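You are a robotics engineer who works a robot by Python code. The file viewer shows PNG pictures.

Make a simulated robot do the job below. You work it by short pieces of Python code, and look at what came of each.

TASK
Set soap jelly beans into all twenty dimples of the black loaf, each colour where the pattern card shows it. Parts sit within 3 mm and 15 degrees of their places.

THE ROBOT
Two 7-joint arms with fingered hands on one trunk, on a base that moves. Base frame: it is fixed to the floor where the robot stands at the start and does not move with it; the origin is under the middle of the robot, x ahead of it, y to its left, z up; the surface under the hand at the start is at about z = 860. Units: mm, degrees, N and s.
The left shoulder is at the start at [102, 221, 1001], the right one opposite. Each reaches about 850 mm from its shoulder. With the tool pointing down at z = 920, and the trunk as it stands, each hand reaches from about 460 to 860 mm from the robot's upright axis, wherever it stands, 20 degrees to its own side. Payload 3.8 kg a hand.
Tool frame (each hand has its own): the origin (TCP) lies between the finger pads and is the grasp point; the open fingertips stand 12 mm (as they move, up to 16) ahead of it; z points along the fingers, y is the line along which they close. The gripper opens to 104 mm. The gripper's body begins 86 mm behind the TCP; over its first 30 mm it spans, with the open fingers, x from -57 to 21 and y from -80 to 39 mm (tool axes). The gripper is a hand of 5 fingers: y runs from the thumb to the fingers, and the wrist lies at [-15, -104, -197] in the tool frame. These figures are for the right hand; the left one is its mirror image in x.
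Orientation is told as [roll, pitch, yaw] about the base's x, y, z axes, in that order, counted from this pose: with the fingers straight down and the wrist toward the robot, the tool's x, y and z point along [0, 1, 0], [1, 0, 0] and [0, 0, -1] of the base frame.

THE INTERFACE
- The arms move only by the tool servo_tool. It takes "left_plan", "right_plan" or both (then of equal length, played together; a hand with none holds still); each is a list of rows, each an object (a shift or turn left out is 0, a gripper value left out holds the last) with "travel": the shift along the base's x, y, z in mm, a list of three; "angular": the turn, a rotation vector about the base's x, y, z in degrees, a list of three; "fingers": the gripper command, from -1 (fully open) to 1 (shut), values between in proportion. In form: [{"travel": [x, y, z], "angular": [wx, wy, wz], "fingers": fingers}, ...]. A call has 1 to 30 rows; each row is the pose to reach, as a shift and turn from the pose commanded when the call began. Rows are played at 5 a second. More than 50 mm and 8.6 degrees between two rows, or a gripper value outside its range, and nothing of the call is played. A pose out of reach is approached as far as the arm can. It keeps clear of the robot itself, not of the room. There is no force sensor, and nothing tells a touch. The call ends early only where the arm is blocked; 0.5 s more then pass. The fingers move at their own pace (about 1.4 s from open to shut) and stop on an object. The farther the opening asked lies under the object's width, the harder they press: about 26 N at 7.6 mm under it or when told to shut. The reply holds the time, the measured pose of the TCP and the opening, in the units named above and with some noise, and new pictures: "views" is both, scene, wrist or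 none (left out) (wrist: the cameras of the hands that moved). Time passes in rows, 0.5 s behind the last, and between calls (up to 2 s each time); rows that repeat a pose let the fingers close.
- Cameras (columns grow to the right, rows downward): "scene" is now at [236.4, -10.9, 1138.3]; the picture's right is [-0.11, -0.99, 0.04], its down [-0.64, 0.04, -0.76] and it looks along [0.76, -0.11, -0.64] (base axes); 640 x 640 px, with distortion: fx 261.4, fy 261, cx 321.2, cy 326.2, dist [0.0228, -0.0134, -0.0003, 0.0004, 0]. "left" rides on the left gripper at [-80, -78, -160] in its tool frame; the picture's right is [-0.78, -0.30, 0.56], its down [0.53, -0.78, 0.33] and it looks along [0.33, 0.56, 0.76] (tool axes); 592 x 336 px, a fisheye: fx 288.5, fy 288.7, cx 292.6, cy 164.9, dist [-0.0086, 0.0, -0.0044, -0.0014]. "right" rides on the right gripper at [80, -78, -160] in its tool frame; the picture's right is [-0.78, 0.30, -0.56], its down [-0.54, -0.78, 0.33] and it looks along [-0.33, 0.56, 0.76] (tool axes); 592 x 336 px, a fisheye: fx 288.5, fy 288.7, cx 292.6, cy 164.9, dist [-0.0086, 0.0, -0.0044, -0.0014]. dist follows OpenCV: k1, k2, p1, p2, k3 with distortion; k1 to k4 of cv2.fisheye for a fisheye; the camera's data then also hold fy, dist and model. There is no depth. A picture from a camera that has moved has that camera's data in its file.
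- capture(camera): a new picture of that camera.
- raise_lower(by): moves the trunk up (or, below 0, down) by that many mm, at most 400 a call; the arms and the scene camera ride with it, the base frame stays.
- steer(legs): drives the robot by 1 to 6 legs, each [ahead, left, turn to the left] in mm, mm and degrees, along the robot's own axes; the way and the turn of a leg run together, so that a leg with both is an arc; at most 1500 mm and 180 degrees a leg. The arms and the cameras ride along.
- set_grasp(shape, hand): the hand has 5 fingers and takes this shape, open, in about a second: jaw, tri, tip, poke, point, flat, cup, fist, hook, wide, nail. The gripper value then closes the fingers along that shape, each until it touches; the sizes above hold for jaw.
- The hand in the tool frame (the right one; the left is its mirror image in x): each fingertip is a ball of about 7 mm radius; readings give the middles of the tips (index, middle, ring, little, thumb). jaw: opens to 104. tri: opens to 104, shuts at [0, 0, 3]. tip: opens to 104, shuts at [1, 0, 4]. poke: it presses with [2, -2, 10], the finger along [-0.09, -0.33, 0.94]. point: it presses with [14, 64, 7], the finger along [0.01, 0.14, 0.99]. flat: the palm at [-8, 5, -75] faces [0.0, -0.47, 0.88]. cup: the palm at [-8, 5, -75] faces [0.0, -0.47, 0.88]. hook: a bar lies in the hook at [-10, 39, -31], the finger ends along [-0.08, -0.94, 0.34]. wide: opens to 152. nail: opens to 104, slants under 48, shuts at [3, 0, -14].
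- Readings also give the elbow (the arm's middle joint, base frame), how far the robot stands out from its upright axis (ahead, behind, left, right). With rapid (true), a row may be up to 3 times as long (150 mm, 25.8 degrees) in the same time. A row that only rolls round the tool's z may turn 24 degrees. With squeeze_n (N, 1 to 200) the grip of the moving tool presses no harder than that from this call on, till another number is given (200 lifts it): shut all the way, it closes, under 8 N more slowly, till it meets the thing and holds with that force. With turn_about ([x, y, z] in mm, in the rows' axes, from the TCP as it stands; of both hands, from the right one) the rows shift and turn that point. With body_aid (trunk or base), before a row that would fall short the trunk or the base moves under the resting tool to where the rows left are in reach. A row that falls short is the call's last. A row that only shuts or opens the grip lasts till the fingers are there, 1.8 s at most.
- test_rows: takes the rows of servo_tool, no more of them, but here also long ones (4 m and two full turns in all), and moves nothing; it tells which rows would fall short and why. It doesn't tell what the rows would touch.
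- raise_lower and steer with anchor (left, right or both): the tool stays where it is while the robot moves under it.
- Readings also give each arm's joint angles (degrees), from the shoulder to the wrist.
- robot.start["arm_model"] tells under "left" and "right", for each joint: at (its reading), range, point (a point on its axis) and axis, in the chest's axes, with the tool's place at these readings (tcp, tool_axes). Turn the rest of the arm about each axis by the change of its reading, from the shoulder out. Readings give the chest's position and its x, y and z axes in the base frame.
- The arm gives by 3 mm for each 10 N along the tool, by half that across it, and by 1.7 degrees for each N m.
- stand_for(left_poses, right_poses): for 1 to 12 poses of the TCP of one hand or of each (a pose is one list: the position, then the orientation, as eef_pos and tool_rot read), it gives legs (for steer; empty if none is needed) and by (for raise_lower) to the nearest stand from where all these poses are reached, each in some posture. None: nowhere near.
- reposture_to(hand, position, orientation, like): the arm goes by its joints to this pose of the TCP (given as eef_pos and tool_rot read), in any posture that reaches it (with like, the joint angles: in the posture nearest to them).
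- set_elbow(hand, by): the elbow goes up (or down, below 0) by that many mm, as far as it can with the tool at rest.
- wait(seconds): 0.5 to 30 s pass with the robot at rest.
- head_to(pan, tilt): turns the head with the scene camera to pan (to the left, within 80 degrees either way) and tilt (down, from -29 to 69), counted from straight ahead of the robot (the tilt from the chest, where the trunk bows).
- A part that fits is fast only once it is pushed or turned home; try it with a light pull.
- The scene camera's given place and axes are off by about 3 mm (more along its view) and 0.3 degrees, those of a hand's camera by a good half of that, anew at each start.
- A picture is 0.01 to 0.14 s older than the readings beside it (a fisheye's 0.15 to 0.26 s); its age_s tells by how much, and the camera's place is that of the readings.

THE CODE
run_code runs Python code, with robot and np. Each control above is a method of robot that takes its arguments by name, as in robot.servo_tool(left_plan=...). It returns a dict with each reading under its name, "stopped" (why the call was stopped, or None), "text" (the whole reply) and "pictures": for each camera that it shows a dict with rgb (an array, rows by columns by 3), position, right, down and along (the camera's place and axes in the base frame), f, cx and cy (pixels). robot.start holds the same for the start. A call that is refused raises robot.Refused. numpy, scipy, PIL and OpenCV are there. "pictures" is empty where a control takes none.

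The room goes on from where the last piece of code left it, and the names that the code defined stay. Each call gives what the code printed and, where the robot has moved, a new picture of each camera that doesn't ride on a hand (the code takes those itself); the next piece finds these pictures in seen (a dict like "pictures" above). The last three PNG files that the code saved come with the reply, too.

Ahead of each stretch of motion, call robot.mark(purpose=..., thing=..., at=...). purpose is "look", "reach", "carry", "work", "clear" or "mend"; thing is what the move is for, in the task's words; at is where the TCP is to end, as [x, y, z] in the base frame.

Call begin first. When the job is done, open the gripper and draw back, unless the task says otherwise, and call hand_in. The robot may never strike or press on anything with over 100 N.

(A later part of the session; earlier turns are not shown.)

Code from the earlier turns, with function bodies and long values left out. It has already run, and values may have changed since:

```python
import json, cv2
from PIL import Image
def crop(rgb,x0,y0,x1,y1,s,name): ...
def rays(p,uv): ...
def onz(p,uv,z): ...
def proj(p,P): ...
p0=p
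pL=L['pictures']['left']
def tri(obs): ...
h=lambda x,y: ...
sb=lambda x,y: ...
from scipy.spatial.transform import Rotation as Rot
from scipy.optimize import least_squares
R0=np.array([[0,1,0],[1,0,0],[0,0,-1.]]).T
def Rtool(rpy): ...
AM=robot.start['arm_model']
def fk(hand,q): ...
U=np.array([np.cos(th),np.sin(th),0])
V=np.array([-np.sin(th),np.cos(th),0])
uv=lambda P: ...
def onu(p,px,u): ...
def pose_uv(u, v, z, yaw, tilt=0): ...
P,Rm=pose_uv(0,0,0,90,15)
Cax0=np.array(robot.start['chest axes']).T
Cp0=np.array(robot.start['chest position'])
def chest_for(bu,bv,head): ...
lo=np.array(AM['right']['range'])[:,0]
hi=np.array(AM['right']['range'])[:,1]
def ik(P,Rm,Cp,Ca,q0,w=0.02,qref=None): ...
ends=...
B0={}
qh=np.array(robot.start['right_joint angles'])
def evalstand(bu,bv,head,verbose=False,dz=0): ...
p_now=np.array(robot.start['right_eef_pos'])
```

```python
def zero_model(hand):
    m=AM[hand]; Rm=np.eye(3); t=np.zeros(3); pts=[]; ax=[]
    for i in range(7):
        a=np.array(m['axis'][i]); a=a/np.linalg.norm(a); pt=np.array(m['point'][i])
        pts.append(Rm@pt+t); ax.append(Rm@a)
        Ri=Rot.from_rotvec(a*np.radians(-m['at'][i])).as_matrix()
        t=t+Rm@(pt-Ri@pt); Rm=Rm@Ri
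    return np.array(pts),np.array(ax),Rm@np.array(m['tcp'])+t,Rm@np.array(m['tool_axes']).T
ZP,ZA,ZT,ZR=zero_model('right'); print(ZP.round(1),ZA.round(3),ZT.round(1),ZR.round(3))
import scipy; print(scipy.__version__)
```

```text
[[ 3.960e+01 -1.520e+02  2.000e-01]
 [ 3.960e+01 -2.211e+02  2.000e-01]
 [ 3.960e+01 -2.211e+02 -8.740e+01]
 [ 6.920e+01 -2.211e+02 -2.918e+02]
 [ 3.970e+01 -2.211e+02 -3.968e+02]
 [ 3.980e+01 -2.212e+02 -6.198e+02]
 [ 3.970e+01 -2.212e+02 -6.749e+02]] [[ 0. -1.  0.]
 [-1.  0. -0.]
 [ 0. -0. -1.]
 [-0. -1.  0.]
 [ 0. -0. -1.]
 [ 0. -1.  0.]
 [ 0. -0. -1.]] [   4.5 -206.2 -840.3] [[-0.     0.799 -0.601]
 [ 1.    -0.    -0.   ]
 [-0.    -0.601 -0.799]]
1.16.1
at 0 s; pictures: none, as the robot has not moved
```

```python
S0=ZP[1]; E0=ZP[3]-S0; W0=ZP[5]-ZP[3]; TW=ZR.T@(ZP[5]-ZT)
l1=np.linalg.norm(E0); l2=np.linalg.norm(W0); q4off=np.degrees(np.arctan2(E0[0],-E0[2])-np.arctan2(W0[0],-W0[2]))
wrap=lambda a:(np.array(a)+180)%360-180
def ik_all(P,Rm,Cp,Ca,psi=np.arange(-180,180,4.)):
    Pc=Ca.T@(P-Cp); Rc=Ca.T@Rm; W=Pc+Rc@TW-S0; d=np.linalg.norm(W)
    c=(d*d-l1*l1-l2*l2)/(2*l1*l2)
    if c>1: return None
    q4=np.degrees(np.arccos(c))+q4off
    R4=Rot.from_euler('y',-q4,degrees=True).as_matrix(); w0=E0+R4@W0
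    up=Ca.T@np.array([0,0,1.])
    Ra=Rot.align_vectors([W/d,up],[w0/d,E0/l1],weights=[np.inf,1])[0]   # psi 0 = elbow straight up
    Rs=Rot.from_rotvec(np.outer(np.radians(psi),W/d))*Ra
    e=-Rs.as_euler('YXZ',degrees=True)
    Rw=Rot.from_matrix(np.einsum('nji,jk->nik',Rs.as_matrix()@R4,Rc@ZR.T))
    w=-Rw.as_euler('ZYZ',degrees=True)   # q6<=0
    e2=np.c_[wrap(e[:,0]+180),wrap(180-e[:,1]),wrap(e[:,2]+180)]
    el=Cp+(S0+Rs.apply(E0))@Ca.T
    out=[]
    for ee in (e,e2):
        q=np.c_[ee,np.full(len(psi),q4),w]; out.append((q,np.minimum(q-lo,hi-q).min(1)))
    return psi,out,el,Cp+Ca@(S0+W)
r=ik_all(p_now,Rtool(robot.start['right_tool_rot']),Cp0,Cax0); i=np.argmin(np.abs(r[1][1][0]-qh).sum(1)); print(r[0][i],r[1][1][0][i],r[2][i],qh)
def chest_for(bu,bv,head,by=0):
    Rz=Rot.from_euler('z',head,degrees=True).as_matrix()
    bow=max(0,18.9*(1-by/200))
    return bu*U+bv*V+Rz@np.array([195*np.sin(np.radians(bow)),0,1012.5+by]), Rz@Rot.from_euler('y',bow,degrees=True).as_matrix()
def allposes():
    poses=[(k,pose_uv(u,v,856,y,20 if u>800 and y>30 else 0)) for k,(u,v,y) in B0.items()]
    poses+=[('d%d_%d'%(u,v),pose_uv(u,v,955,y)) for u,y in ((557,110),(597,70)) for v in (40,185,330)]
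    return poses
def show(bu,bv,head,by):
    Cp,Ca=chest_for(bu,bv,head,by); print('stand',bu,bv,head,by,'shoulder',uv(Cp+Ca@S0).round())
    for k,(P,Rm) in allposes():
        r=ik_all(P,Rm,Cp,Ca)
        if r is None: print(k,'out'); continue
        psi,out,el,W=r; s=''
        for q,m in out:
            ok=(m>5)&(psi>=0)&(psi<=180)
            s+=(' | psi %4d..%4d elbow z %4d..%4d'%(psi[ok].min(),psi[ok].max(),el[ok,2].min(),el[ok,2].max()) if ok.any() else ' | none'+' '*30)
        print('%9s'%k,'q4 %3d'%q[0,3],s)
show(80,270,0,0); show(135,270,-21,0); show(80,270,0,100)
```

```text
84.0 [ 28.90521314 119.07860456  31.46046139 104.97544285 115.06546439
 -84.57057691  28.31723417] [  98.73449654 -468.27013493 1157.27583961] [ 27.2 117.5  34.1 105.4 113.7 -85.9  29.1]
stand 80 270 0 0 shoulder [ 253.  100. 1000.]
       r1 q4  71  | psi   52.. 176 elbow z  866..1116 | psi   56..  84 elbow z 1037..1108
       y1 q4  76  | psi   60.. 176 elbow z  855..1104 | psi   48..  84 elbow z 1038..1132
       g1 q4  82  | psi   68.. 176 elbow z  844..1091 | psi   36..  88 elbow z 1030..1169
       o1 q4  67  | psi   72.. 172 elbow z  876..1066 | psi   60..  88 elbow z 1026..1094
       r2 q4  70  | psi   72.. 156 elbow z  883..1072 | psi   56..  92 elbow z 1019..1110
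       p1 q4  58  | psi   64.. 132 elbow z  942..1078 | psi   60..  88 elbow z 1029..1086
       y2 q4  94  | psi   60.. 176 elbow z  818..1126 | psi   48..  88 elbow z 1031..1161
       r3 q4  65  | psi   56.. 168 elbow z  887..1103 | psi   56..  84 elbow z 1039..1103
       g2 q4  76  | psi   56.. 176 elbow z  854..1114 | psi   52..  84 elbow z 1038..1124
       g3 q4  85  | psi   48.. 176 elbow z  835..1145 | psi   64..  84 elbow z 1040..1102
       y3 q4 102  | psi   56.. 132 elbow z  875..1146 | psi   52..  84 elbow z 1046..1159
       p2 q4 106  | psi   76.. 172 elbow z  798..1078 | psi   40..  88 elbow z 1031..1197
       o2 q4 114  | psi   80.. 144 elbow z  828..1064 | psi   40..  92 elbow z 1014..1206
       o3 q4 105  | psi   92.. 156 elbow z  817..1015 | psi   48..  92 elbow z 1015..1174
       p3 q4  91  | psi   88.. 140 elbow z  871..1030 | psi   60..  92 elbow z 1017..1123
       g4 q4 103  | psi   56.. 176 elbow z  801..1147 | psi   48..  88 elbow z 1031..1172
       b1 q4  70  | psi   60.. 124 elbow z  938..1101 | psi   60..  84 elbow z 1040..1101
       r4 q4  84  | psi   64.. 124 elbow z  920..1105 | psi   60..  88 elbow z 1030..1116
       b2 q4 115  | psi   96.. 152 elbow z  808.. 997 | psi   48..  96 elbow z  997..1184
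       b3 q4 107  | psi   60.. 164 elbow z  802..1137 | psi   44..  88 elbow z 1031..1188
  d557_40 q4 107  | psi  108.. 116 elbow z  971.. 999 | psi   68.. 112 elbow z  985..1146
 d557_185 q4 114  | psi   96.. 132 elbow z  914..1041 | psi   68.. 100 elbow z 1025..1148
 d557_330 q4 109  | psi   68.. 140 elbow z  899..1147 | psi   60..  96 elbow z 1043..1174
  d597_40 q4 113  | psi  108.. 136 elbow z  905.. 996 | psi   64.. 120 elbow z  954..1162
 d597_185 q4 121  | psi  100.. 140 elbow z  886..1022 | psi   52.. 100 elbow z 1022..1204
 d597_330 q4 116  | psi   72.. 144 elbow z  881..1133 | psi   44..  96 elbow z 1040..1226
stand 135 270 -21 0 shoulder [ 236.   49. 1000.]
       r1 q4  59  | psi   40.. 176 elbow z  894..1119 | none                              
       y1 q4  68  | psi   48.. 176 elbow z  873..1120 | none                              
       g1 q4  76  | psi   44.. 176 elbow z  858..1144 | none                              
       o1 q4  64  | psi   60.. 176 elbow z  882..1091 | psi   68..  80 elbow z 1045..1073
       r2 q4  68  | psi   56.. 164 elbow z  882..1107 | psi   60..  84 elbow z 1040..1098
       p1 q4  52  | psi   60.. 140 elbow z  940..1079 | none                              
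       y2 q4  85  | psi   36.. 176 elbow z  837..1175 | none                              
       r3 q4  55  | psi   56.. 176 elbow z  907..1090 | none                              
       g2 q4  67  | psi   52.. 176 elbow z  876..1111 | none                              
       g3 q4  73  | psi   28.. 172 elbow z  863..1162 | none                              
       y3 q4  92  | psi   28.. 176 elbow z  823..1201 | none                              
       p2 q4 100  | psi   44.. 176 elbow z  807..1179 | psi   64..  84 elbow z 1046..1118
       o2 q4 108  | psi   48.. 144 elbow z  836..1177 | psi   60..  84 elbow z 1047..1138
       o3 q4 102  | psi   56.. 160 elbow z  816..1146 | psi   48..  88 elbow z 1031..1170
       p3 q4  89  | psi   56.. 144 elbow z  866..1132 | psi   56..  84 elbow z 1044..1132
       g4 q4  94  | psi   28.. 176 elbow z  819..1204 | none                              
       b1 q4  60  | psi   60.. 128 elbow z  945..1088 | none                              
       r4 q4  77  | psi   60.. 128 elbow z  919..1109 | none                              
       b2 q4 112  | psi   60.. 156 elbow z  805..1141 | psi   44..  88 elbow z 1031..1193
       b3 q4  99  | psi   36.. 176 elbow z  810..1196 | none                              
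  d557_40 q4 107  | psi   84.. 120 elbow z  958..1088 | psi   68.. 100 elbow z 1028..1146
 d557_185 q4 110  | psi   64.. 136 elbow z  908..1161 | psi   64..  96 elbow z 1042..1161
 d557_330 q4 100  | psi   56.. 140 elbow z  910..1181 | none                              
  d597_40 q4 113  | psi   92.. 140 elbow z  894..1057 | psi   60.. 100 elbow z 1026..1176
 d597_185 q4 117  | psi   68.. 144 elbow z  880..1148 | psi   48..  96 elbow z 1040..1215
 d597_330 q4 108  | psi   48.. 144 elbow z  891..1210 | none                              
stand 80 270 0 100 shoulder [ 226.   89. 1106.]
       r1 q4  58  | psi   48.. 176 elbow z  953..1162 | none                              
       y1 q4  65  | psi   52.. 176 elbow z  938..1165 | psi   48..  52 elbow z 1165..1172
       g1 q4  73  | psi   56.. 176 elbow z  922..1171 | psi   32..  64 elbow z 1151..1217
       o1 q4  56  | psi   60.. 176 elbow z  959..1138 | psi   20..  24 elbow z 1187..1190
       r2 q4  61  | psi   60.. 176 elbow z  951..1147 | psi   56..  60 elbow z 1147..1154
       p1 q4  44  | psi   56.. 156 elbow z 1000..1131 | none                              
       y2 q4  86  | psi   56.. 176 elbow z  894..1187 | psi   48..  64 elbow z 1164..1208
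       r3 q4  52  | psi   56.. 176 elbow z  972..1142 | none                              
       g2 q4  65  | psi   52.. 176 elbow z  937..1165 | psi   52..  52 elbow z 1165..1165
       g3 q4  75  | psi   48.. 176 elbow z  915..1188 | none                              
       y3 q4  94  | psi   52.. 176 elbow z  877..1209 | psi   56..  64 elbow z 1172..1197
       p2 q4  99  | psi   68.. 176 elbow z  869..1162 | psi   36..  72 elbow z 1148..1255
       o2 q4 107  | psi   72.. 176 elbow z  854..1154 | psi   36..  76 elbow z 1138..1268
       o3 q4  98  | psi   76.. 176 elbow z  869..1134 | psi   48..  80 elbow z 1119..1225
       p3 q4  84  | psi   72.. 152 elbow z  919..1138 | psi   56..  76 elbow z 1126..1185
       g4 q4  95  | psi   56.. 176 elbow z  874..1198 | psi   52..  64 elbow z 1173..1210
       b1 q4  58  | psi   56.. 136 elbow z  991..1151 | none                              
       r4 q4  75  | psi   56.. 136 elbow z  963..1174 | psi   56..  64 elbow z 1154..1174
       b2 q4 109  | psi   84.. 176 elbow z  851..1107 | psi   28..  84 elbow z 1107..1288
       b3 q4 100  | psi   56.. 176 elbow z  867..1203 | psi   48..  68 elbow z 1163..1227
  d557_40 q4 108  | psi  100.. 124 elbow z  996..1085 | psi   56.. 108 elbow z 1054..1256
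 d557_185 q4 115  | psi   84.. 136 elbow z  951..1151 | psi   56..  88 elbow z 1134..1261
 d557_330 q4 108  | psi   56.. 148 elbow z  929..1255 | psi   56..  80 elbow z 1166..1255
  d597_40 q4 114  | psi  100.. 144 elbow z  929..1083 | psi   56.. 116 elbow z 1019..1261
 d597_185 q4 122  | psi   92.. 152 elbow z  901..1116 | psi   48..  92 elbow z 1116..1294
 d597_330 q4 116  | psi   60.. 160 elbow z  896..1247 | psi   48..  80 elbow z 1168..1289
at 0 s; pictures: none, as the robot has not moved
```

```python
def score(bu,bv,head,by,chest=None):
    Cp,Ca=chest_for(bu,bv,head,by) if chest is None else chest; sc=[]
    for k,(P,Rm) in POS:
        r=ik_all(P,Rm,Cp,Ca,np.arange(20,180,4.))
        if r is None: sc.append((-99,k)); continue
        psi,out,el,W=r; q,m=out[0]
        mm=np.minimum.reduce([m,90-q[:,1],q[:,3]-25,(el[:,2]-980)/3])
        sc.append((round(mm.max(),1),k))
    return sorted(sc)[:3]
POS=allposes(); res=[]
for head in (-21,-10,0,10):
    ph=np.radians(head+21); bu=405-30-(140*np.cos(ph)+180*np.sin(ph)+100)
    for by in (0,60,120,180):
        for bv in (140,180,220,260,300):
            s=score(bu,bv,head,by); res.append((s[0][0],round(bu),bv,head,by,s))
for r in sorted(res,reverse=True)[:15]: print(r[1:5],[(float(a),b) for a,b in r[5]])
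```

```text
(135, 220, -21, 0) [(18.5, 'd597_40'), (22.1, 'b1'), (22.5, 'p1')]
(62, 140, 10, 120) [(18.2, 'b2'), (18.8, 'd557_40'), (19.7, 'p3')]
(135, 180, -21, 0) [(18.0, 'g3'), (18.2, 'r1'), (21.0, 'r3')]
(135, 220, -21, 60) [(17.7, 'r3'), (18.4, 'r1'), (19.8, 'p1')]
(62, 180, 10, 120) [(17.4, 'b2'), (17.7, 'o3'), (18.3, 'p3')]
(80, 220, 0, 120) [(17.1, 'd557_40'), (17.3, 'p1'), (19.4, 'd597_40')]
(62, 220, 10, 120) [(16.9, 'o3'), (17.9, 'd557_185'), (18.4, 'b2')]
(62, 260, 10, 120) [(16.4, 'd557_40'), (17.4, 'o2'), (17.4, 'o3')]
(135, 260, -21, 60) [(15.9, 'd597_40'), (19.3, 'p1'), (21.2, 'd557_40')]
(80, 180, 0, 120) [(15.2, 'r3'), (15.3, 'r1'), (17.6, 'd557_40')]
(80, 260, 0, 120) [(14.9, 'p1'), (16.0, 'd557_40'), (17.7, 'b2')]
(103, 140, -10, 0) [(14.8, 'd597_40'), (18.7, 'r1'), (20.6, 'd557_40')]
(103, 180, -10, 60) [(14.7, 'd597_40'), (16.6, 'd557_40'), (19.2, 'r1')]
(135, 300, -21, 60) [(14.2, 'd597_40'), (16.9, 'p1'), (17.2, 'd557_40')]
(135, 260, -21, 0) [(13.6, 'd597_40'), (20.0, 'd557_40'), (22.2, 'b1')]
at 0 s; pictures: none, as the robot has not moved
```

```python
robot.mark(purpose='reach',thing='soap jelly beans in the tray',at=[455,-322,1127])
r=robot.raise_lower(by=120,anchor='both'); print(r['text']); last=r
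```

```text
time: 2.5
left_eef_pos: [561.0, 162.6, 1213.7]
left_tool_rot: [0.0, 0.1, -0.1]
left_grip_width: 103.4
left_shape: jaw
left_fingertips: [[-6.2, 58.8, 3.3], [11.6, 59.4, 3.1], [28.5, 59.8, -0.2], [43.1, 56.3, -18.3], [0.5, -59.4, 1.7]]
left_joint angles: [112.8, 38.1, -62.8, 87.8, 71.5, -101.5, 43.6]
left_elbow: [288.4, 380.5, 1214.9]
right_eef_pos: [456.1, -322.1, 1125.7]
right_tool_rot: [0.0, 0.0, -0.1]
right_grip_width: 103.7
right_shape: jaw
right_fingertips: [[6.5, 58.4, 3.2], [-11.6, 59.1, 3.5], [-28.1, 59.1, -0.3], [-43.1, 56.9, -18.4], [0.5, -58.5, 2.7]]
right_joint angles: [13.3, 109.4, 19.3, 118.5, 98.2, -69.9, 35.6]
right_elbow: [72.2, -492.6, 1249.3]
trunk travel left (down, up): [-220.0, 236.0]
robot x, y, heading: [0.0, 1.2, 0.1]
stands out: [637.0, 316.0, 459.0, 570.0]
chest position: [11.9, -0.5, 1145.8]
chest axes: [[0.989, 0.0, -0.148], [0.0, 1.0, 0.0], [0.148, 0.0, 0.989]]
head pan, tilt: [-6.7, 21.3]
at 3 s; pictures: scene
```

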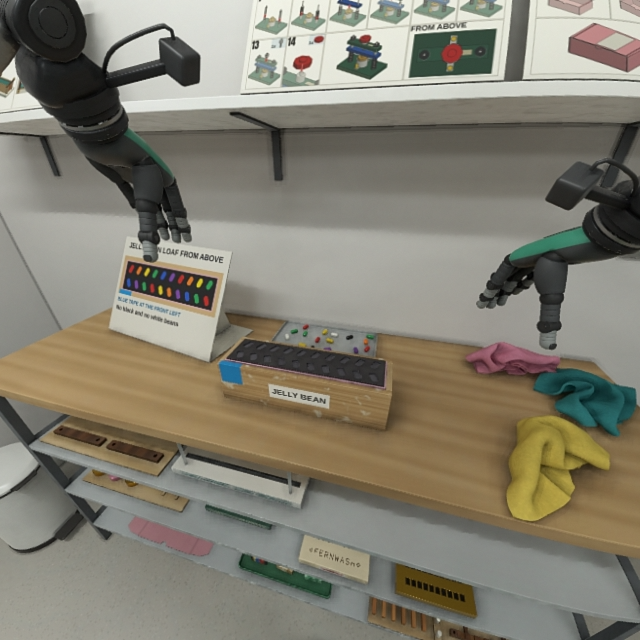

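```python
p1=seen['scene']; print({k:v for k,v in p1.items() if k!='rgb'})
L1=robot.capture(camera='left')['pictures']['left']; R1=robot.capture(camera='right')['pictures']['right']
crop(p1['rgb'],520,100,640,220,6,'a.png'); crop(p1['rgb'],0,80,320,200,4,'b.png'); crop(R1['rgb'],472,90,592,230,6,'c.png')
Cp1=np.array(last['chest position']); Ca1=np.array(last['chest axes']).T
def chest_real(bu,bv,head):
    Rz=Rot.from_euler('z',head,degrees=True).as_matrix(); return bu*U+bv*V+Rz@Cp1,Rz@Ca1
res=[]
for head in (-21,-10,0,10,20):
    ph=np.radians(head+21); bu=405-30-(140*np.cos(ph)+180*np.sin(ph)+100)
    for bv in (140,180,220,260,300):
        s=score(bu,bv,head,0,chest_real(bu,bv,head)); res.append((s[0][0],round(bu),bv,head,s))
for r in sorted(res,reverse=True)[:10]: print(r[1:4],[(float(a),b) for a,b in r[4]])
for n,o in dict(pink=[(p0,(160,470)),(p1,(170,537))],fern=[(p0,(333,492)),(p1,(334,556))],foot=[(p0,(97,470)),(p1,(105,538))],shelf3=[(p0,(79,458)),(p1,(94,524))],shelf2=[(p0,(38,423)),(p1,(65,490))]).items():
    X,e=tri(o); print(n,uv(X).round(),e)
```

```text
{'position': array([ 159.7,  -10.9, 1299.6]), 'right': array([-0.115 , -0.9932,  0.0172]), 'down': array([-0.495 ,  0.0423, -0.8679]), 'along': array([ 0.8613, -0.1084, -0.4965]), 'f': 261.4, 'cx': 321.2, 'cy': 326.2, 'fy': 261.0, 'dist': array([ 0.0228, -0.0134, -0.0003,  0.0004,  0.    ]), 'model': 'radial', 'age_s': 0.041}
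(51, 140, 20) [(18.5, 'o3'), (19.3, 'd557_185'), (19.4, 'o2')]
(51, 180, 20) [(18.0, 'd597_40'), (18.1, 'o2'), (18.8, 'p2')]
(62, 180, 10) [(17.0, 'p1'), (17.0, 'r3'), (18.3, 'b2')]
(51, 220, 20) [(16.0, 'd557_40'), (18.6, 'p2'), (18.8, 'd597_40')]
(62, 220, 10) [(15.6, 'p1'), (18.5, 'b2'), (19.1, 'd597_185')]
(51, 260, 20) [(12.3, 'd557_40'), (17.2, 'd597_40'), (18.6, 'b3')]
(62, 260, 10) [(12.0, 'p1'), (17.7, 'd557_40'), (18.6, 'o2')]
(51, 300, 20) [(8.7, 'd557_40'), (11.9, 'p1'), (16.3, 'd597_40')]
(62, 140, 10) [(8.2, 'r1'), (10.8, 'r3'), (13.6, 'b1')]
(80, 220, 0) [(5.5, 'p1'), (8.6, 'r3'), (12.9, 'r1')]
pink [449. 655. 179.] [0.2, 0.2]
fern [479.  78. 366.] [1.4, 1.4]
foot [ 439. 1060.  -75.] [0.6, 0.6]
shelf3 [418. 983. 139.] [1.9, 1.9]
shelf2 [ 426. 1011.  346.] [0.2, 0.2]
at 3 s; pictures: a.png, b.png, c.png
```

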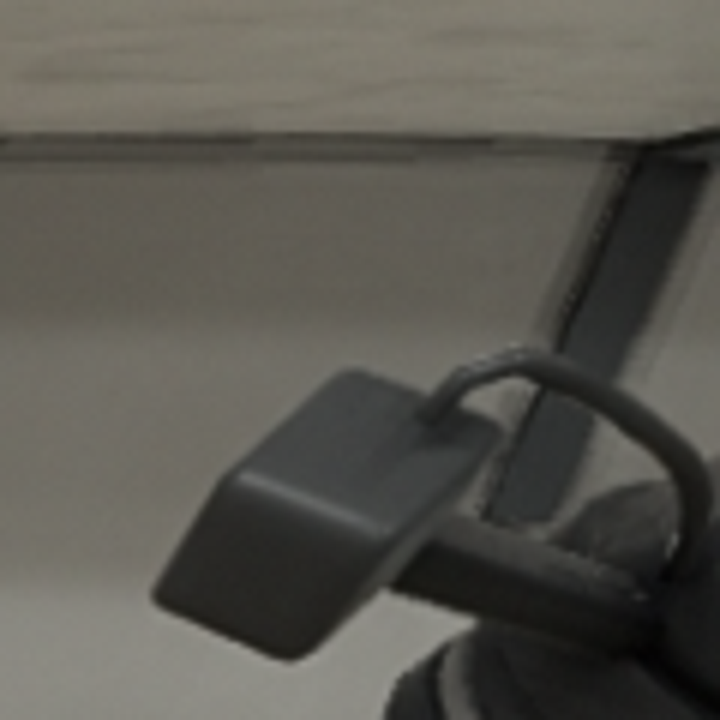

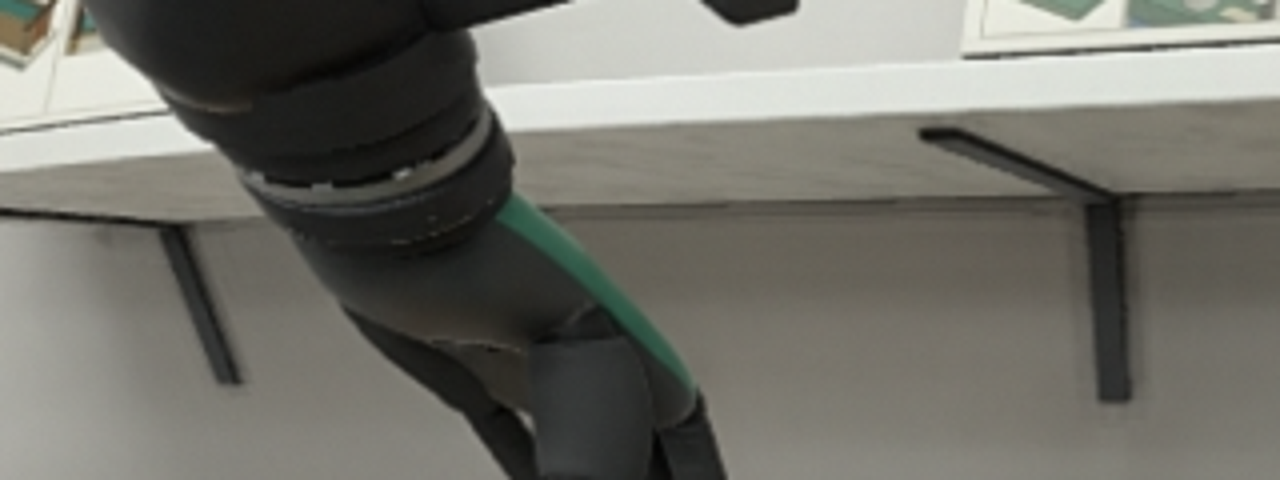

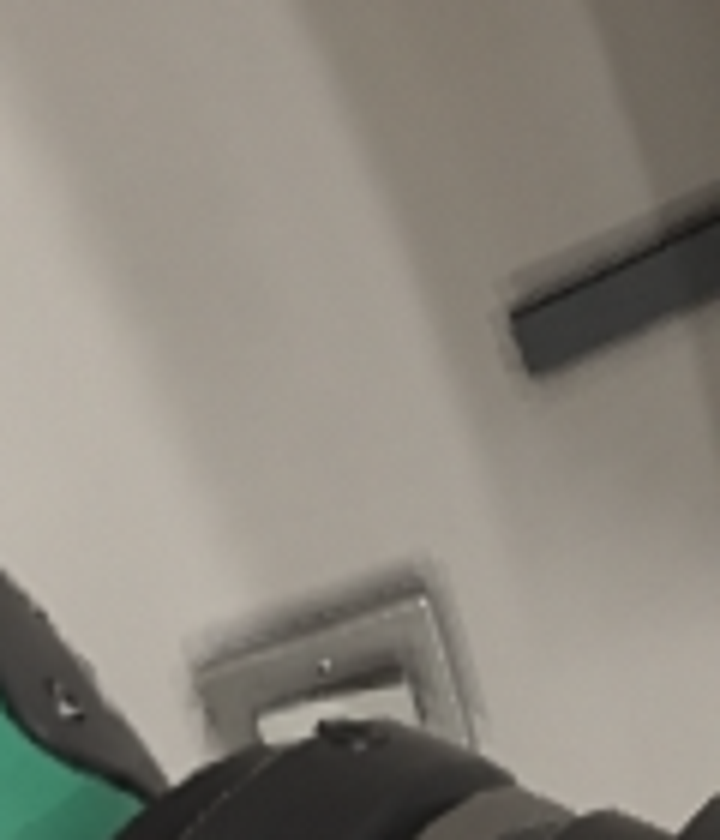

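```python
for n,o in dict(brR=[(p1,(520+518/6-.4,100+522/6-.4)),(R1,(472+521/6-.4,90+346/6-.4))],brL=[(p1,(230/4-.4,80+384/4-.4)),(pL,(374/5-.4,493/5-.4))]).items():
    X,e=tri(o); print(n,uv(X).round(),e)
print('mid bracket',uv(onu(p1,[(1115/4,80+402/4),(1105/4,80+198/4)],920)).round())
def onzu(p,px,z): return uv(onz(p,px,z)).round()
print('shelf edge',onzu(p1,[(200,80+117/4),(300,80+103/4),(500,82),(630,78)],1410))
print('back edge',onzu(p1,[(260,317),(400,335),(440,341),(590,360)],860))
print('front edge',onzu(p1,[(100,415),(300,466),(600,545)],860))
print('cam',proj(p1,[R1['position'],L1['position']]))
crop(p1['rgb'],440,140,640,370,4,'a.png'); crop(p1['rgb'],0,0,230,280,3.5,'b.png')
```

```text
brR [ 910. -378. 1291.] [0.6, 0.6]
brL [ 884. 1114. 1291.] [5.9, 5.9]
mid bracket [[ 920.  363. 1287.]
 [ 920.  362. 1398.]]
shelf edge [[ 743.  450. 1410.]
 [ 745.  241. 1410.]
 [ 654.  -64. 1410.]
 [ 637. -202. 1410.]]
back edge [[ 903.  458.  860.]
 [ 914.  -28.  860.]
 [ 912. -148.  860.]
 [ 923. -545.  860.]]
front edge [[ 412.  579.  860.]
 [ 413.  144.  860.]
 [ 410. -296.  860.]]
cam [[566.37318182 199.11242242]
 [173.39359994  75.36260932]]
at 3 s; pictures: a.png, b.png
```

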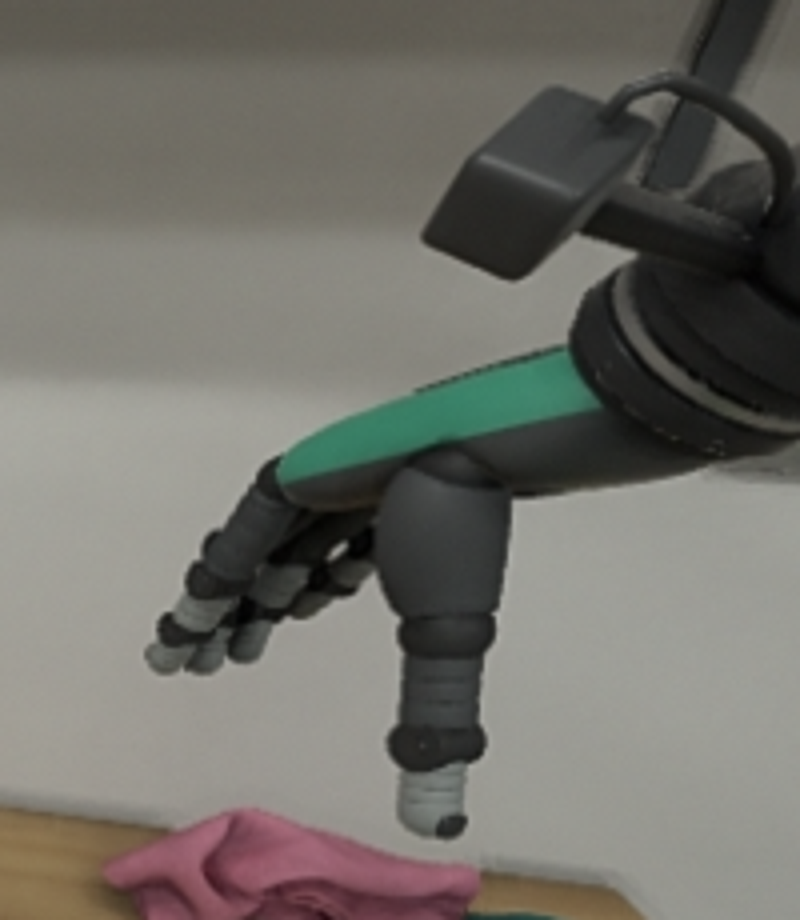

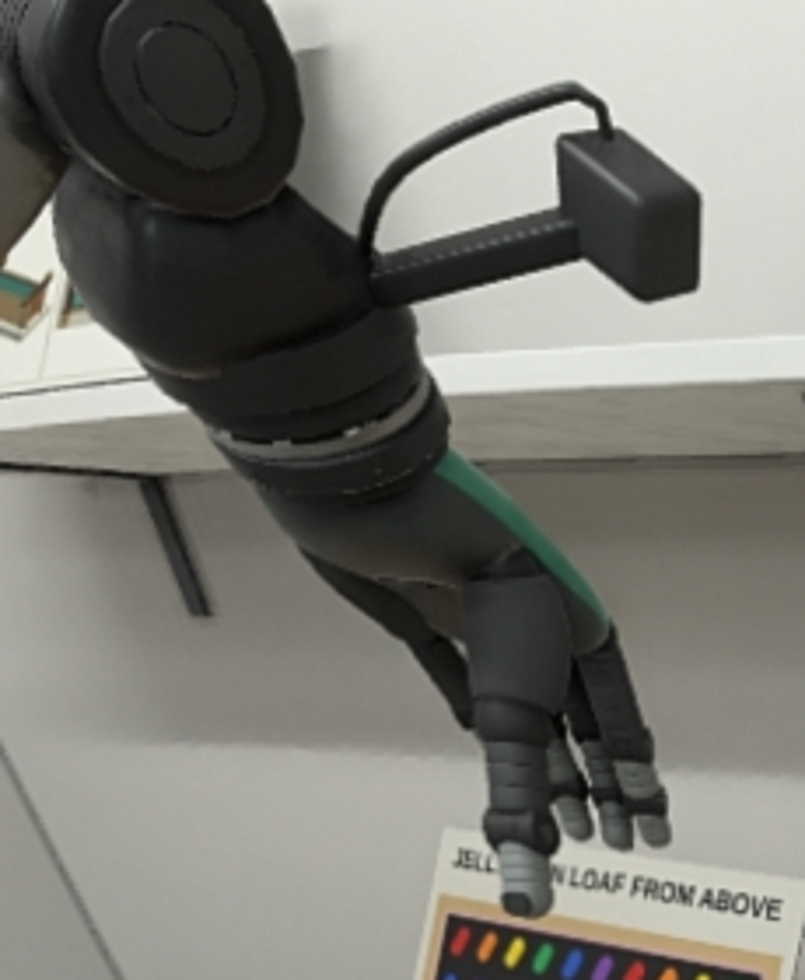

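```python
D=(66*U+200*V)[:2]-[0,1.2]; a=Rot.from_euler('z',-5,degrees=True).apply([*D,0])/0.9987; print(a)
robot.mark(purpose='reach',thing='soap jelly beans in the tray',at=(622*U+158*V+[0,0,1126]).round().tolist())
r=robot.steer(legs=[[float(a[0]),float(a[1]),10]]); print(r['text']); p2=r['pictures']['scene']
r=robot.head_to(pan=-35,tilt=42); print(r['text']); last=r
R2=robot.capture(camera='right')['pictures']['right']; L2=robot.capture(camera='left')['pictures']['left']
crop(R2['rgb'],0,0,592,336,2,'right.png'); crop(L2['rgb'],0,0,592,336,2,'left.png')
```

```text
[147.08125515 149.82565328   0.        ]
time: 5.0
left_eef_pos: [656.0, 417.4, 1215.5]
left_tool_rot: [0.0, 0.1, 9.8]
left_grip_width: 103.4
left_shape: jaw
left_fingertips: [[-6.2, 58.8, 3.3], [11.6, 59.4, 3.1], [28.5, 59.8, -0.2], [43.1, 56.3, -18.3], [0.5, -59.4, 1.7]]
left_joint angles: [112.9, 38.0, -62.8, 87.7, 71.5, -101.5, 43.6]
left_elbow: [350.6, 584.9, 1217.3]
right_eef_pos: [636.3, -77.7, 1126.2]
right_tool_rot: [0.1, 0.0, 9.9]
right_grip_width: 103.7
right_shape: jaw
right_fingertips: [[6.5, 58.4, 3.2], [-11.6, 59.1, 3.5], [-28.1, 59.1, -0.3], [-43.1, 56.9, -18.4], [0.5, -58.5, 2.7]]
right_joint angles: [13.3, 109.4, 19.4, 118.5, 98.2, -70.0, 35.6]
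right_elbow: [288.8, -313.3, 1249.5]
trunk travel left (down, up): [-219.0, 237.0]
robot x, y, heading: [132.0, 165.3, 10.2]
stands out: [636.0, 375.0, 458.0, 570.0]
chest position: [145.1, 163.7, 1147.5]
chest axes: [[0.9744, 0.1693, -0.1477], [-0.1711, 0.9853, 0.0005], [0.1456, 0.0248, 0.989]]
head pan, tilt: [-6.7, 21.3]
time: 6.3
left_eef_pos: [656.3, 417.9, 1215.2]
left_tool_rot: [0.0, 0.1, 9.8]
left_grip_width: 103.4
left_shape: jaw
left_fingertips: [[-6.2, 58.8, 3.3], [11.6, 59.4, 3.1], [28.5, 59.8, -0.2], [43.1, 56.3, -18.3], [0.5, -59.4, 1.7]]
left_joint angles: [112.9, 38.0, -62.8, 87.7, 71.5, -101.5, 43.6]
left_elbow: [351.5, 589.7, 1216.4]
right_eef_pos: [636.6, -77.2, 1126.2]
right_tool_rot: [0.1, 0.0, 9.9]
right_grip_width: 103.7
right_shape: jaw
right_fingertips: [[6.5, 58.4, 3.2], [-11.6, 59.1, 3.5], [-28.1, 59.1, -0.3], [-43.1, 56.9, -18.4], [0.5, -58.5, 2.7]]
right_joint angles: [13.4, 109.4, 19.4, 118.5, 98.2, -70.0, 35.6]
right_elbow: [288.8, -313.3, 1249.5]
trunk travel left (down, up): [-219.0, 237.0]
robot x, y, heading: [131.9, 165.2, 10.2]
stands out: [637.0, 376.0, 459.0, 570.0]
chest position: [145.4, 164.1, 1147.4]
chest axes: [[0.9744, 0.1692, -0.1481], [-0.1711, 0.9853, 0.0], [0.146, 0.0253, 0.989]]
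head pan, tilt: [-35.0, 42.1]
at 6 s; pictures: scene, right.png, left.png
```

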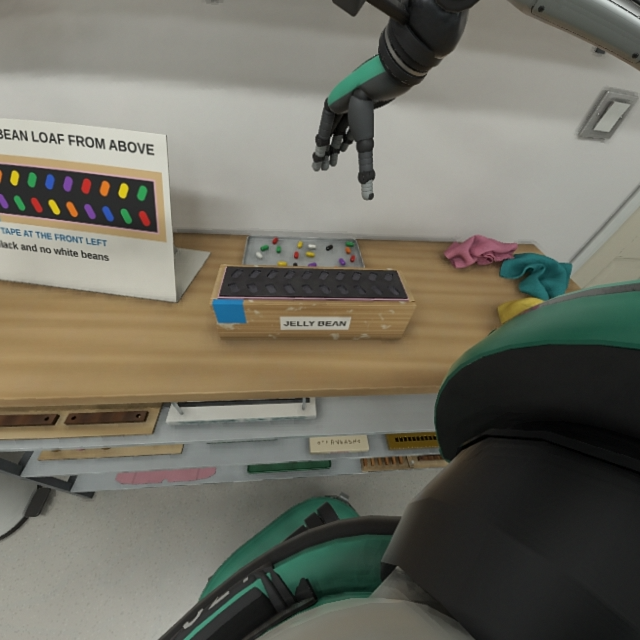

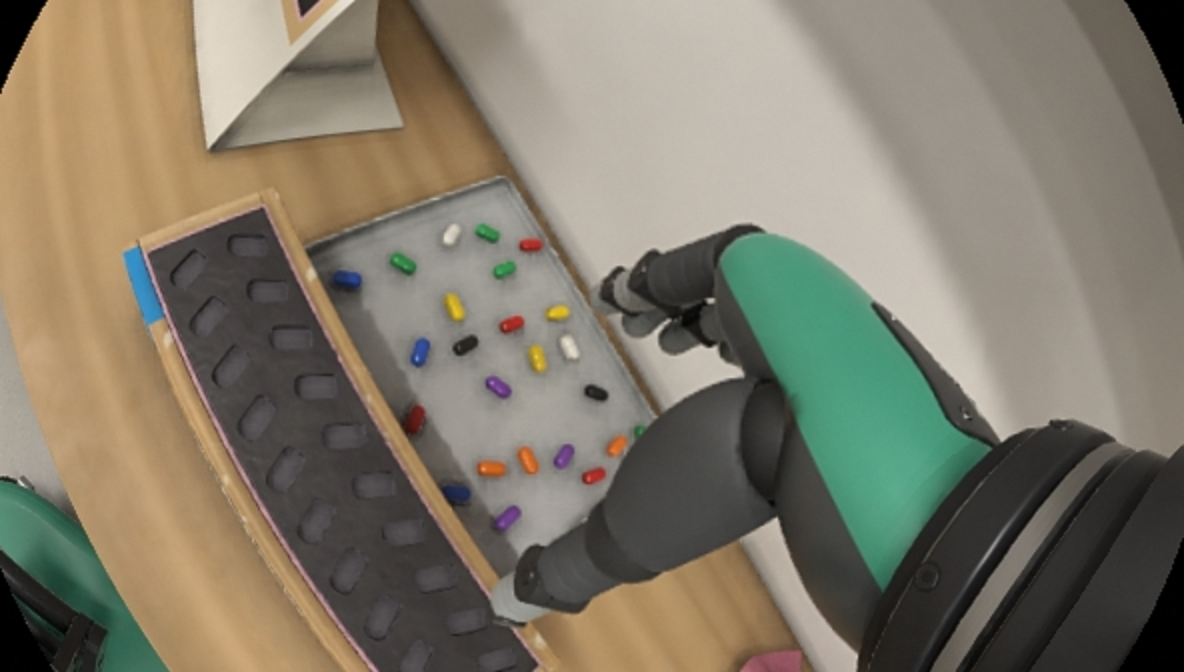

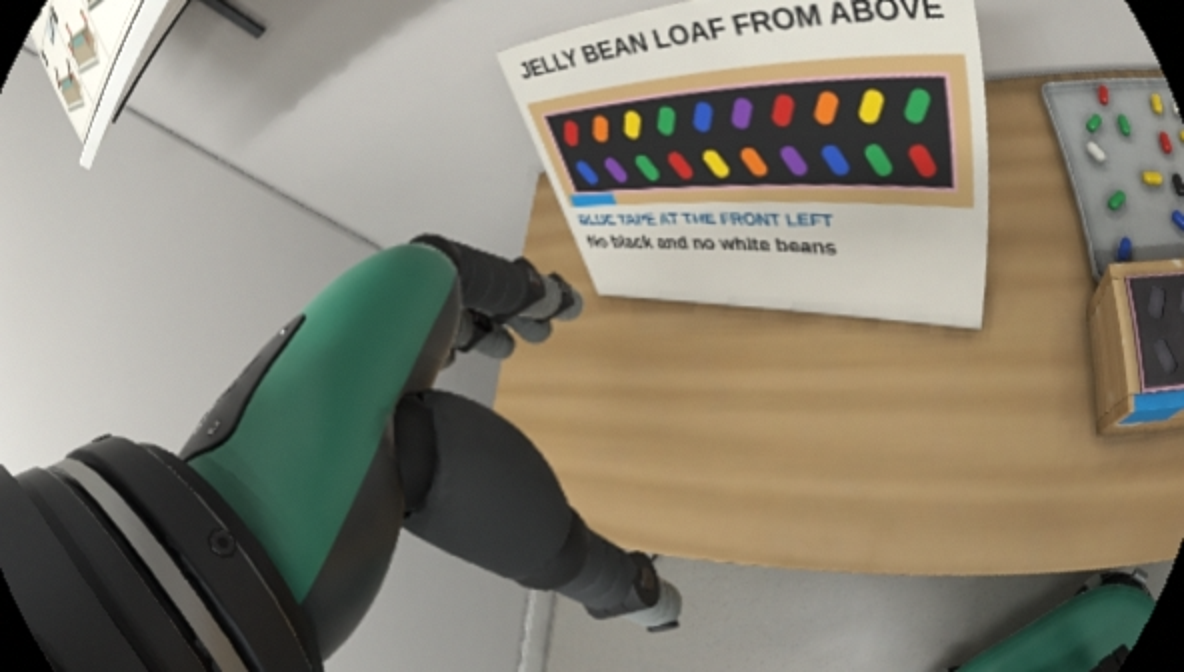

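```python
p3=seen['scene']
def overlay(p,pts,box,s,name,labels=None,lines=None):
    x0,y0,x1,y1=box
    im=cv2.resize(np.ascontiguousarray(p['rgb'][y0:y1,x0:x1]),None,fx=s,fy=s,interpolation=cv2.INTER_CUBIC)
    T=lambda P:(proj(p,P)-[x0,y0]+.5)*s-.5
    if pts is not None and len(pts):
        for i,u in enumerate(T(pts)):
            cv2.drawMarker(im,tuple(np.round(u).astype(int).tolist()),(0,255,255),cv2.MARKER_CROSS,7,1)
            if labels is not None: cv2.putText(im,str(labels[i]),(int(u[0])+8,int(u[1])-8),0,0.45,(255,255,255),1)
    for ln in (lines or []):
        cv2.polylines(im,[np.round(T(ln)*16).astype(np.int32)],False,(0,255,255),1,cv2.LINE_AA,4)
    Image.fromarray(im).save(name)
pts=[u*U+v*V+[0,0,867] for u,v,y in B0.values()]+[[508.5,-171.8,960],[583.8,-200.7,960],[627.7,136.5,960],[702.7,109,960]]
overlay(R2,pts,(50,70,350,336),4,'a.png',list(B0)+['FR','BR','FL','BL'])
overlay(p3,pts,(200,220,430,350),5,'b.png',list(B0)+['FR','BR','FL','BL'])
cs=[robot.capture(camera='right') for i in range(6)]
for c in cs: q=c['pictures']['right']; print(q['position'],q['along'],q['right'],list(c.keys()))
```

```text
[ 544.8  -11.3 1287. ] [ 0.6043 -0.2336 -0.7618] [ 0.4243 -0.715   0.5558] ['stopped', 'text', 'taken', 'pictures']
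[ 544.8  -11.3 1287. ] [ 0.6043 -0.2336 -0.7618] [ 0.4243 -0.715   0.5558] ['stopped', 'text', 'taken', 'pictures']
[ 544.8  -11.3 1287. ] [ 0.6043 -0.2336 -0.7618] [ 0.4243 -0.715   0.5558] ['stopped', 'text', 'taken', 'pictures']
[ 544.8  -11.3 1287. ] [ 0.6043 -0.2336 -0.7618] [ 0.4243 -0.715   0.5558] ['stopped', 'text', 'taken', 'pictures']
[ 544.8  -11.3 1287. ] [ 0.6043 -0.2336 -0.7618] [ 0.4243 -0.715   0.5558] ['stopped', 'text', 'taken', 'pictures']
[ 544.8  -11.3 1287. ] [ 0.6043 -0.2336 -0.7618] [ 0.4243 -0.715   0.5558] ['stopped', 'text', 'taken', 'pictures']
at 6 s; pictures: a.png, b.png
```

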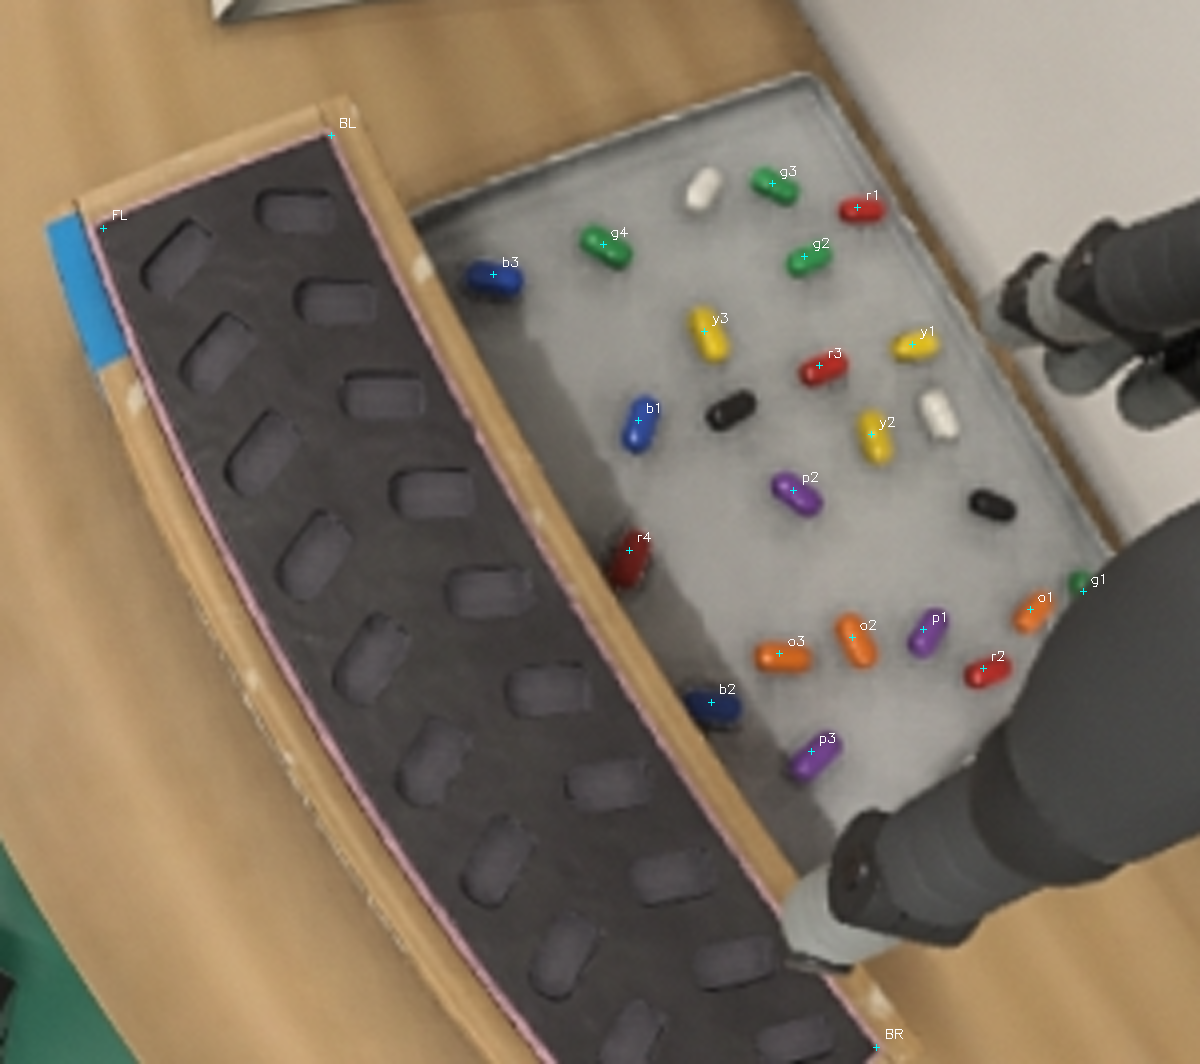

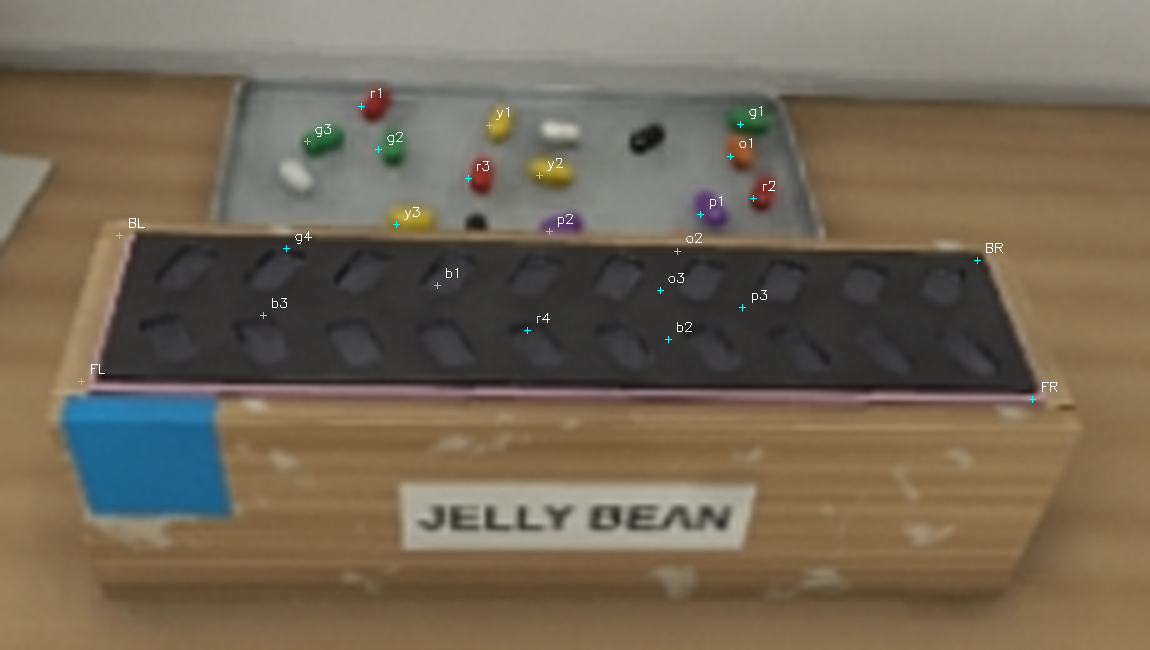

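```python
def chest(r): return np.array(r['chest position']),np.array(r['chest axes']).T
def rpy(Rm): return Rot.from_matrix(Rm@R0.T).as_euler('xyz',degrees=True)
Cp,Ca=chest(last)
P,Rm=pose_uv(740,183,1010,28)
psi,out,el,W=ik_all(P,Rm,Cp,Ca,np.arange(40,170,10.))
for a,q,m,e in zip(psi,out[0][0],out[0][1],el): print(a,q.round(),round(m),uv(e).round())
print('shoulder',uv(Cp+Ca@S0).round(),'wrist',uv(W).round())
for k,(P_,R_) in POS:
    psi,out,el,W=ik_all(P_,R_,Cp,Ca,np.arange(20,180,4.)); q,m=out[0]
    ok=(m>4)&(q[:,1]<86); ok2=out[1][1]>4
    print(k,psi[ok].min(),psi[ok].max(),q[ok][0].round(),q[ok][-1].round(),'| b2',(psi[ok2].min(),psi[ok2].max()) if ok2.any() else None)
```

```text
40.0 [ 166.   41. -175.  100.  116.  -29.   28.] -28 [ 418.  -69. 1336.]
50.0 [ 164.   49. -168.  100.  105.  -35.   33.] -21 [ 427.  -94. 1309.]
60.0 [ 160.   57. -159.  100.   97.  -42.   35.] -12 [ 436. -115. 1278.]
70.0 [ 153.   64. -146.  100.   89.  -50.   36.] 1 [ 444. -129. 1244.]
80.0 [ 139.   70. -128.  100.   83.  -57.   35.] 19 [ 451. -138. 1208.]
90.0 [ 116.   73. -100.  100.   77.  -64.   34.] 44 [ 457. -140. 1171.]
100.0 [ 89.  72. -68. 100.  71. -71.  31.] 44 [ 462. -136. 1133.]
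110.0 [ 70.  67. -44. 100.  65. -78.  28.] 37 [ 465. -125. 1097.]
120.0 [ 59.  61. -28. 100.  58. -84.  25.] 31 [ 467. -108. 1063.]
130.0 [ 53.  54. -17. 100.  51. -90.  21.] 25 [ 468.  -86. 1032.]
140.0 [ 50.  46.  -9. 100.  44. -95.  16.] 20 [ 466.  -59. 1006.]
150.0 [  49.   38.   -3.  100.   37. -100.   10.] 15 [463. -28. 984.]
160.0 [  49.   30.    3.  100.   29. -104.    4.] 11 [459.   6. 969.]
shoulder [ 224.   36. 1142.] wrist [ 655.  121. 1207.]
r1 44.0 176.0 [ 110.   32. -142.   49.  151.  -25.  -59.] [ 62.  13.   5.  49.  24. -67. -62.] | b2 None
y1 52.0 176.0 [ 113.   46. -139.   60.  149.  -28.  -72.] [ 54.  18.  12.  60.  31. -77. -72.] | b2 None
g1 56.0 176.0 [ 119.   55. -141.   70.   75.  -45.   73.] [ 48.  20.  17.  70.  -9. -79.  20.] | b2 (np.float64(24.0), np.float64(56.0))
o1 60.0 176.0 [ 112.   63. -133.   57.  157.  -49. -107.] [ 51.  30.  23.  57.  44. -94. -99.] | b2 (np.float64(20.0), np.float64(24.0))
r2 60.0 176.0 [ 118.   65. -138.   62.  151.  -51.  -74.] [ 49.  29.  25.  62.  41. -99. -69.] | b2 (np.float64(20.0), np.float64(56.0))
p1 56.0 176.0 [ 106.   53. -131.   44.  158.  -74. -101.] [  61.   30.   16.   44.   42. -109.  -95.] | b2 None
y2 52.0 176.0 [ 121.   42. -141.   79.   73.  -57.   98.] [ 46.   9.   6.  79. -20. -89.  38.] | b2 (np.float64(44.0), np.float64(56.0))
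r3 56.0 176.0 [ 106.   43. -130.   46.  158.  -55.  -76.] [ 63.  20.   9.  46.  40. -92. -71.] | b2 None
g2 52.0 176.0 [ 112.   41. -137.   58.  158.  -33.  -86.] [ 56.  15.   8.  58.  36. -80. -80.] | b2 None
g3 44.0 176.0 [ 115.   27. -143.   65.   83.  -31.   35.] [ 54.   5.  -0.  65.  -4. -70. -20.] | b2 None
y3 52.0 176.0 [ 121.   37. -140.   86.   70.  -57.  101.] [ 42.   4.  -1.  86. -19. -91.  36.] | b2 (np.float64(56.0), np.float64(56.0))
p2 64.0 176.0 [ 126.   63. -141.   95.   71.  -34.   48.] [ 34.  12.  15.  95.  13. -87. -11.] | b2 (np.float64(32.0), np.float64(68.0))
o2 68.0 176.0 [ 128.   68. -140.  104.   55.  -60.   91.] [ 29.  10.  16. 104. -10. -92.  21.] | b2 (np.float64(32.0), np.float64(72.0))
o3 76.0 176.0 [ 124.   81. -132.   98.  104.  -36.  -20.] [ 30.  16.  26.  98.  35. -99. -44.] | b2 (np.float64(20.0), np.float64(76.0))
p3 72.0 168.0 [ 124.   78. -135.   85.  135.  -54.  -74.] [  33.   27.   25.   85.   53. -110.  -70.] | b2 (np.float64(20.0), np.float64(72.0))
g4 52.0 176.0 [ 123.   40. -142.   88.   76.  -30.   59.] [ 41.   6.   2.  88.   7. -84.  -4.] | b2 (np.float64(48.0), np.float64(56.0))
b1 56.0 156.0 [ 107.   40. -130.   51.  157.  -76. -107.] [  62.   25.  -11.   51.   62. -110.  -95.] | b2 None
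r4 56.0 148.0 [ 118.   52. -139.   71.  155.  -66. -103.] [  48.   34.   -8.   71.   73. -109.  -84.] | b2 (np.float64(52.0), np.float64(56.0))
b2 88.0 176.0 [ 16.  85. -19. 108.  86. -44.  -6.] [  24.   13.   28.  108.   34. -101.  -39.] | b2 (np.float64(24.0), np.float64(80.0))
b3 56.0 176.0 [ 124.   46. -140.   93.  101.  -22.   10.] [ 37.   7.   4.  93.  24. -90. -28.] | b2 (np.float64(44.0), np.float64(60.0))
d557_40 100.0 132.0 [-52.  74.  67. 113. 120. -86. -70.] [  -0.   55.   36.  113.  101. -110.  -61.] | b2 (np.float64(52.0), np.float64(116.0))
d557_185 84.0 144.0 [ 144.   82. -137.  114.  125.  -64.  -58.] [  29.   42.    6.  114.   86. -109.  -45.] | b2 (np.float64(52.0), np.float64(88.0))
d557_330 56.0 156.0 [ 141.   45. -143.  103.  151.  -42.  -62.] [  46.   21.  -12.  103.   67. -109.  -40.] | b2 (np.float64(52.0), np.float64(76.0))
d597_40 100.0 152.0 [-59.  68.  75. 119. 105. -68. -34.] [   9.   38.   40.  119.   74. -110.  -34.] | b2 (np.float64(52.0), np.float64(124.0))
d597_185 96.0 160.0 [ 19.  85.  -6. 122.  93. -59.  -8.] [  26.   27.   15.  122.   56. -109.  -22.] | b2 (np.float64(44.0), np.float64(88.0))
d597_330 60.0 176.0 [ 143.   50. -141.  111.  105.  -31.    9.] [  40.    5.   -0.  111.   29. -110.  -22.] | b2 (np.float64(44.0), np.float64(76.0))
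at 6 s; pictures: none, as the robot has not moved
```

```python
LOG=[]   # (label, camera dict, reading)
def snap(r,label,cams=('right',)):
    out={}
    for c in cams:
        q=robot.capture(camera=c)['pictures'][c]; out[c]=q; LOG.append((label,c,q,{k:v for k,v in r.items() if k not in('pictures','text')}))
    return out
def brief(r):
    print('t',r['time'],'stop',r['stopped'],'tcp uv',uv(r['right_eef_pos']).round(1),'rot',r['right_tool_rot'],'w',r['right_grip_width'],'q',r['right_joint angles'],'elbow',uv(r['right_elbow']).round(),'chest z',r['chest position'][2]); print('  tips',r['right_fingertips'])
robot.mark(purpose='reach',thing='purple jelly bean',at=P.round().tolist())
r=robot.set_grasp(shape='nail',hand='right'); brief(r)
r=robot.reposture_to(hand='right',position=P.tolist(),orientation=rpy(Rm).tolist(),like=[59,61,-28,100,58,-84,25]); brief(r); last=r
s=snap(r,'hover0',('right','scene')); R3=s['right']; crop(R3['rgb'],0,0,592,336,2,'right.png')
```

```text
t 7.2 stop None tcp uv [ 622.   156.  1126.3] rot [0.1, 0.0, 9.9] w 103.5 q [13.4, 109.4, 19.4, 118.5, 98.2, -70.0, 35.6] elbow [ 382. -189. 1250.] chest z 1147.4
  tips [[0.6, 58.2, 2.8], [-10.2, -3.2, -42.8], [-25.0, -8.1, -49.3], [-36.9, -8.9, -55.4], [0.5, -58.5, 2.7]]
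t 9.4 stop None tcp uv [ 739.2  182.5 1009.4] rot [-0.1, 0.1, 6.8] w 103.9 q [58.8, 60.5, -27.5, 100.3, 57.8, -85.1, 24.8] elbow [ 466. -108. 1060.] chest z 1145.1
  tips [[0.8, 58.2, 1.9], [-9.0, -4.3, -47.1], [-24.3, -6.5, -54.9], [-35.4, -9.2, -61.5], [0.4, -59.9, 2.5]]
at 9 s; pictures: scene, right.png
```

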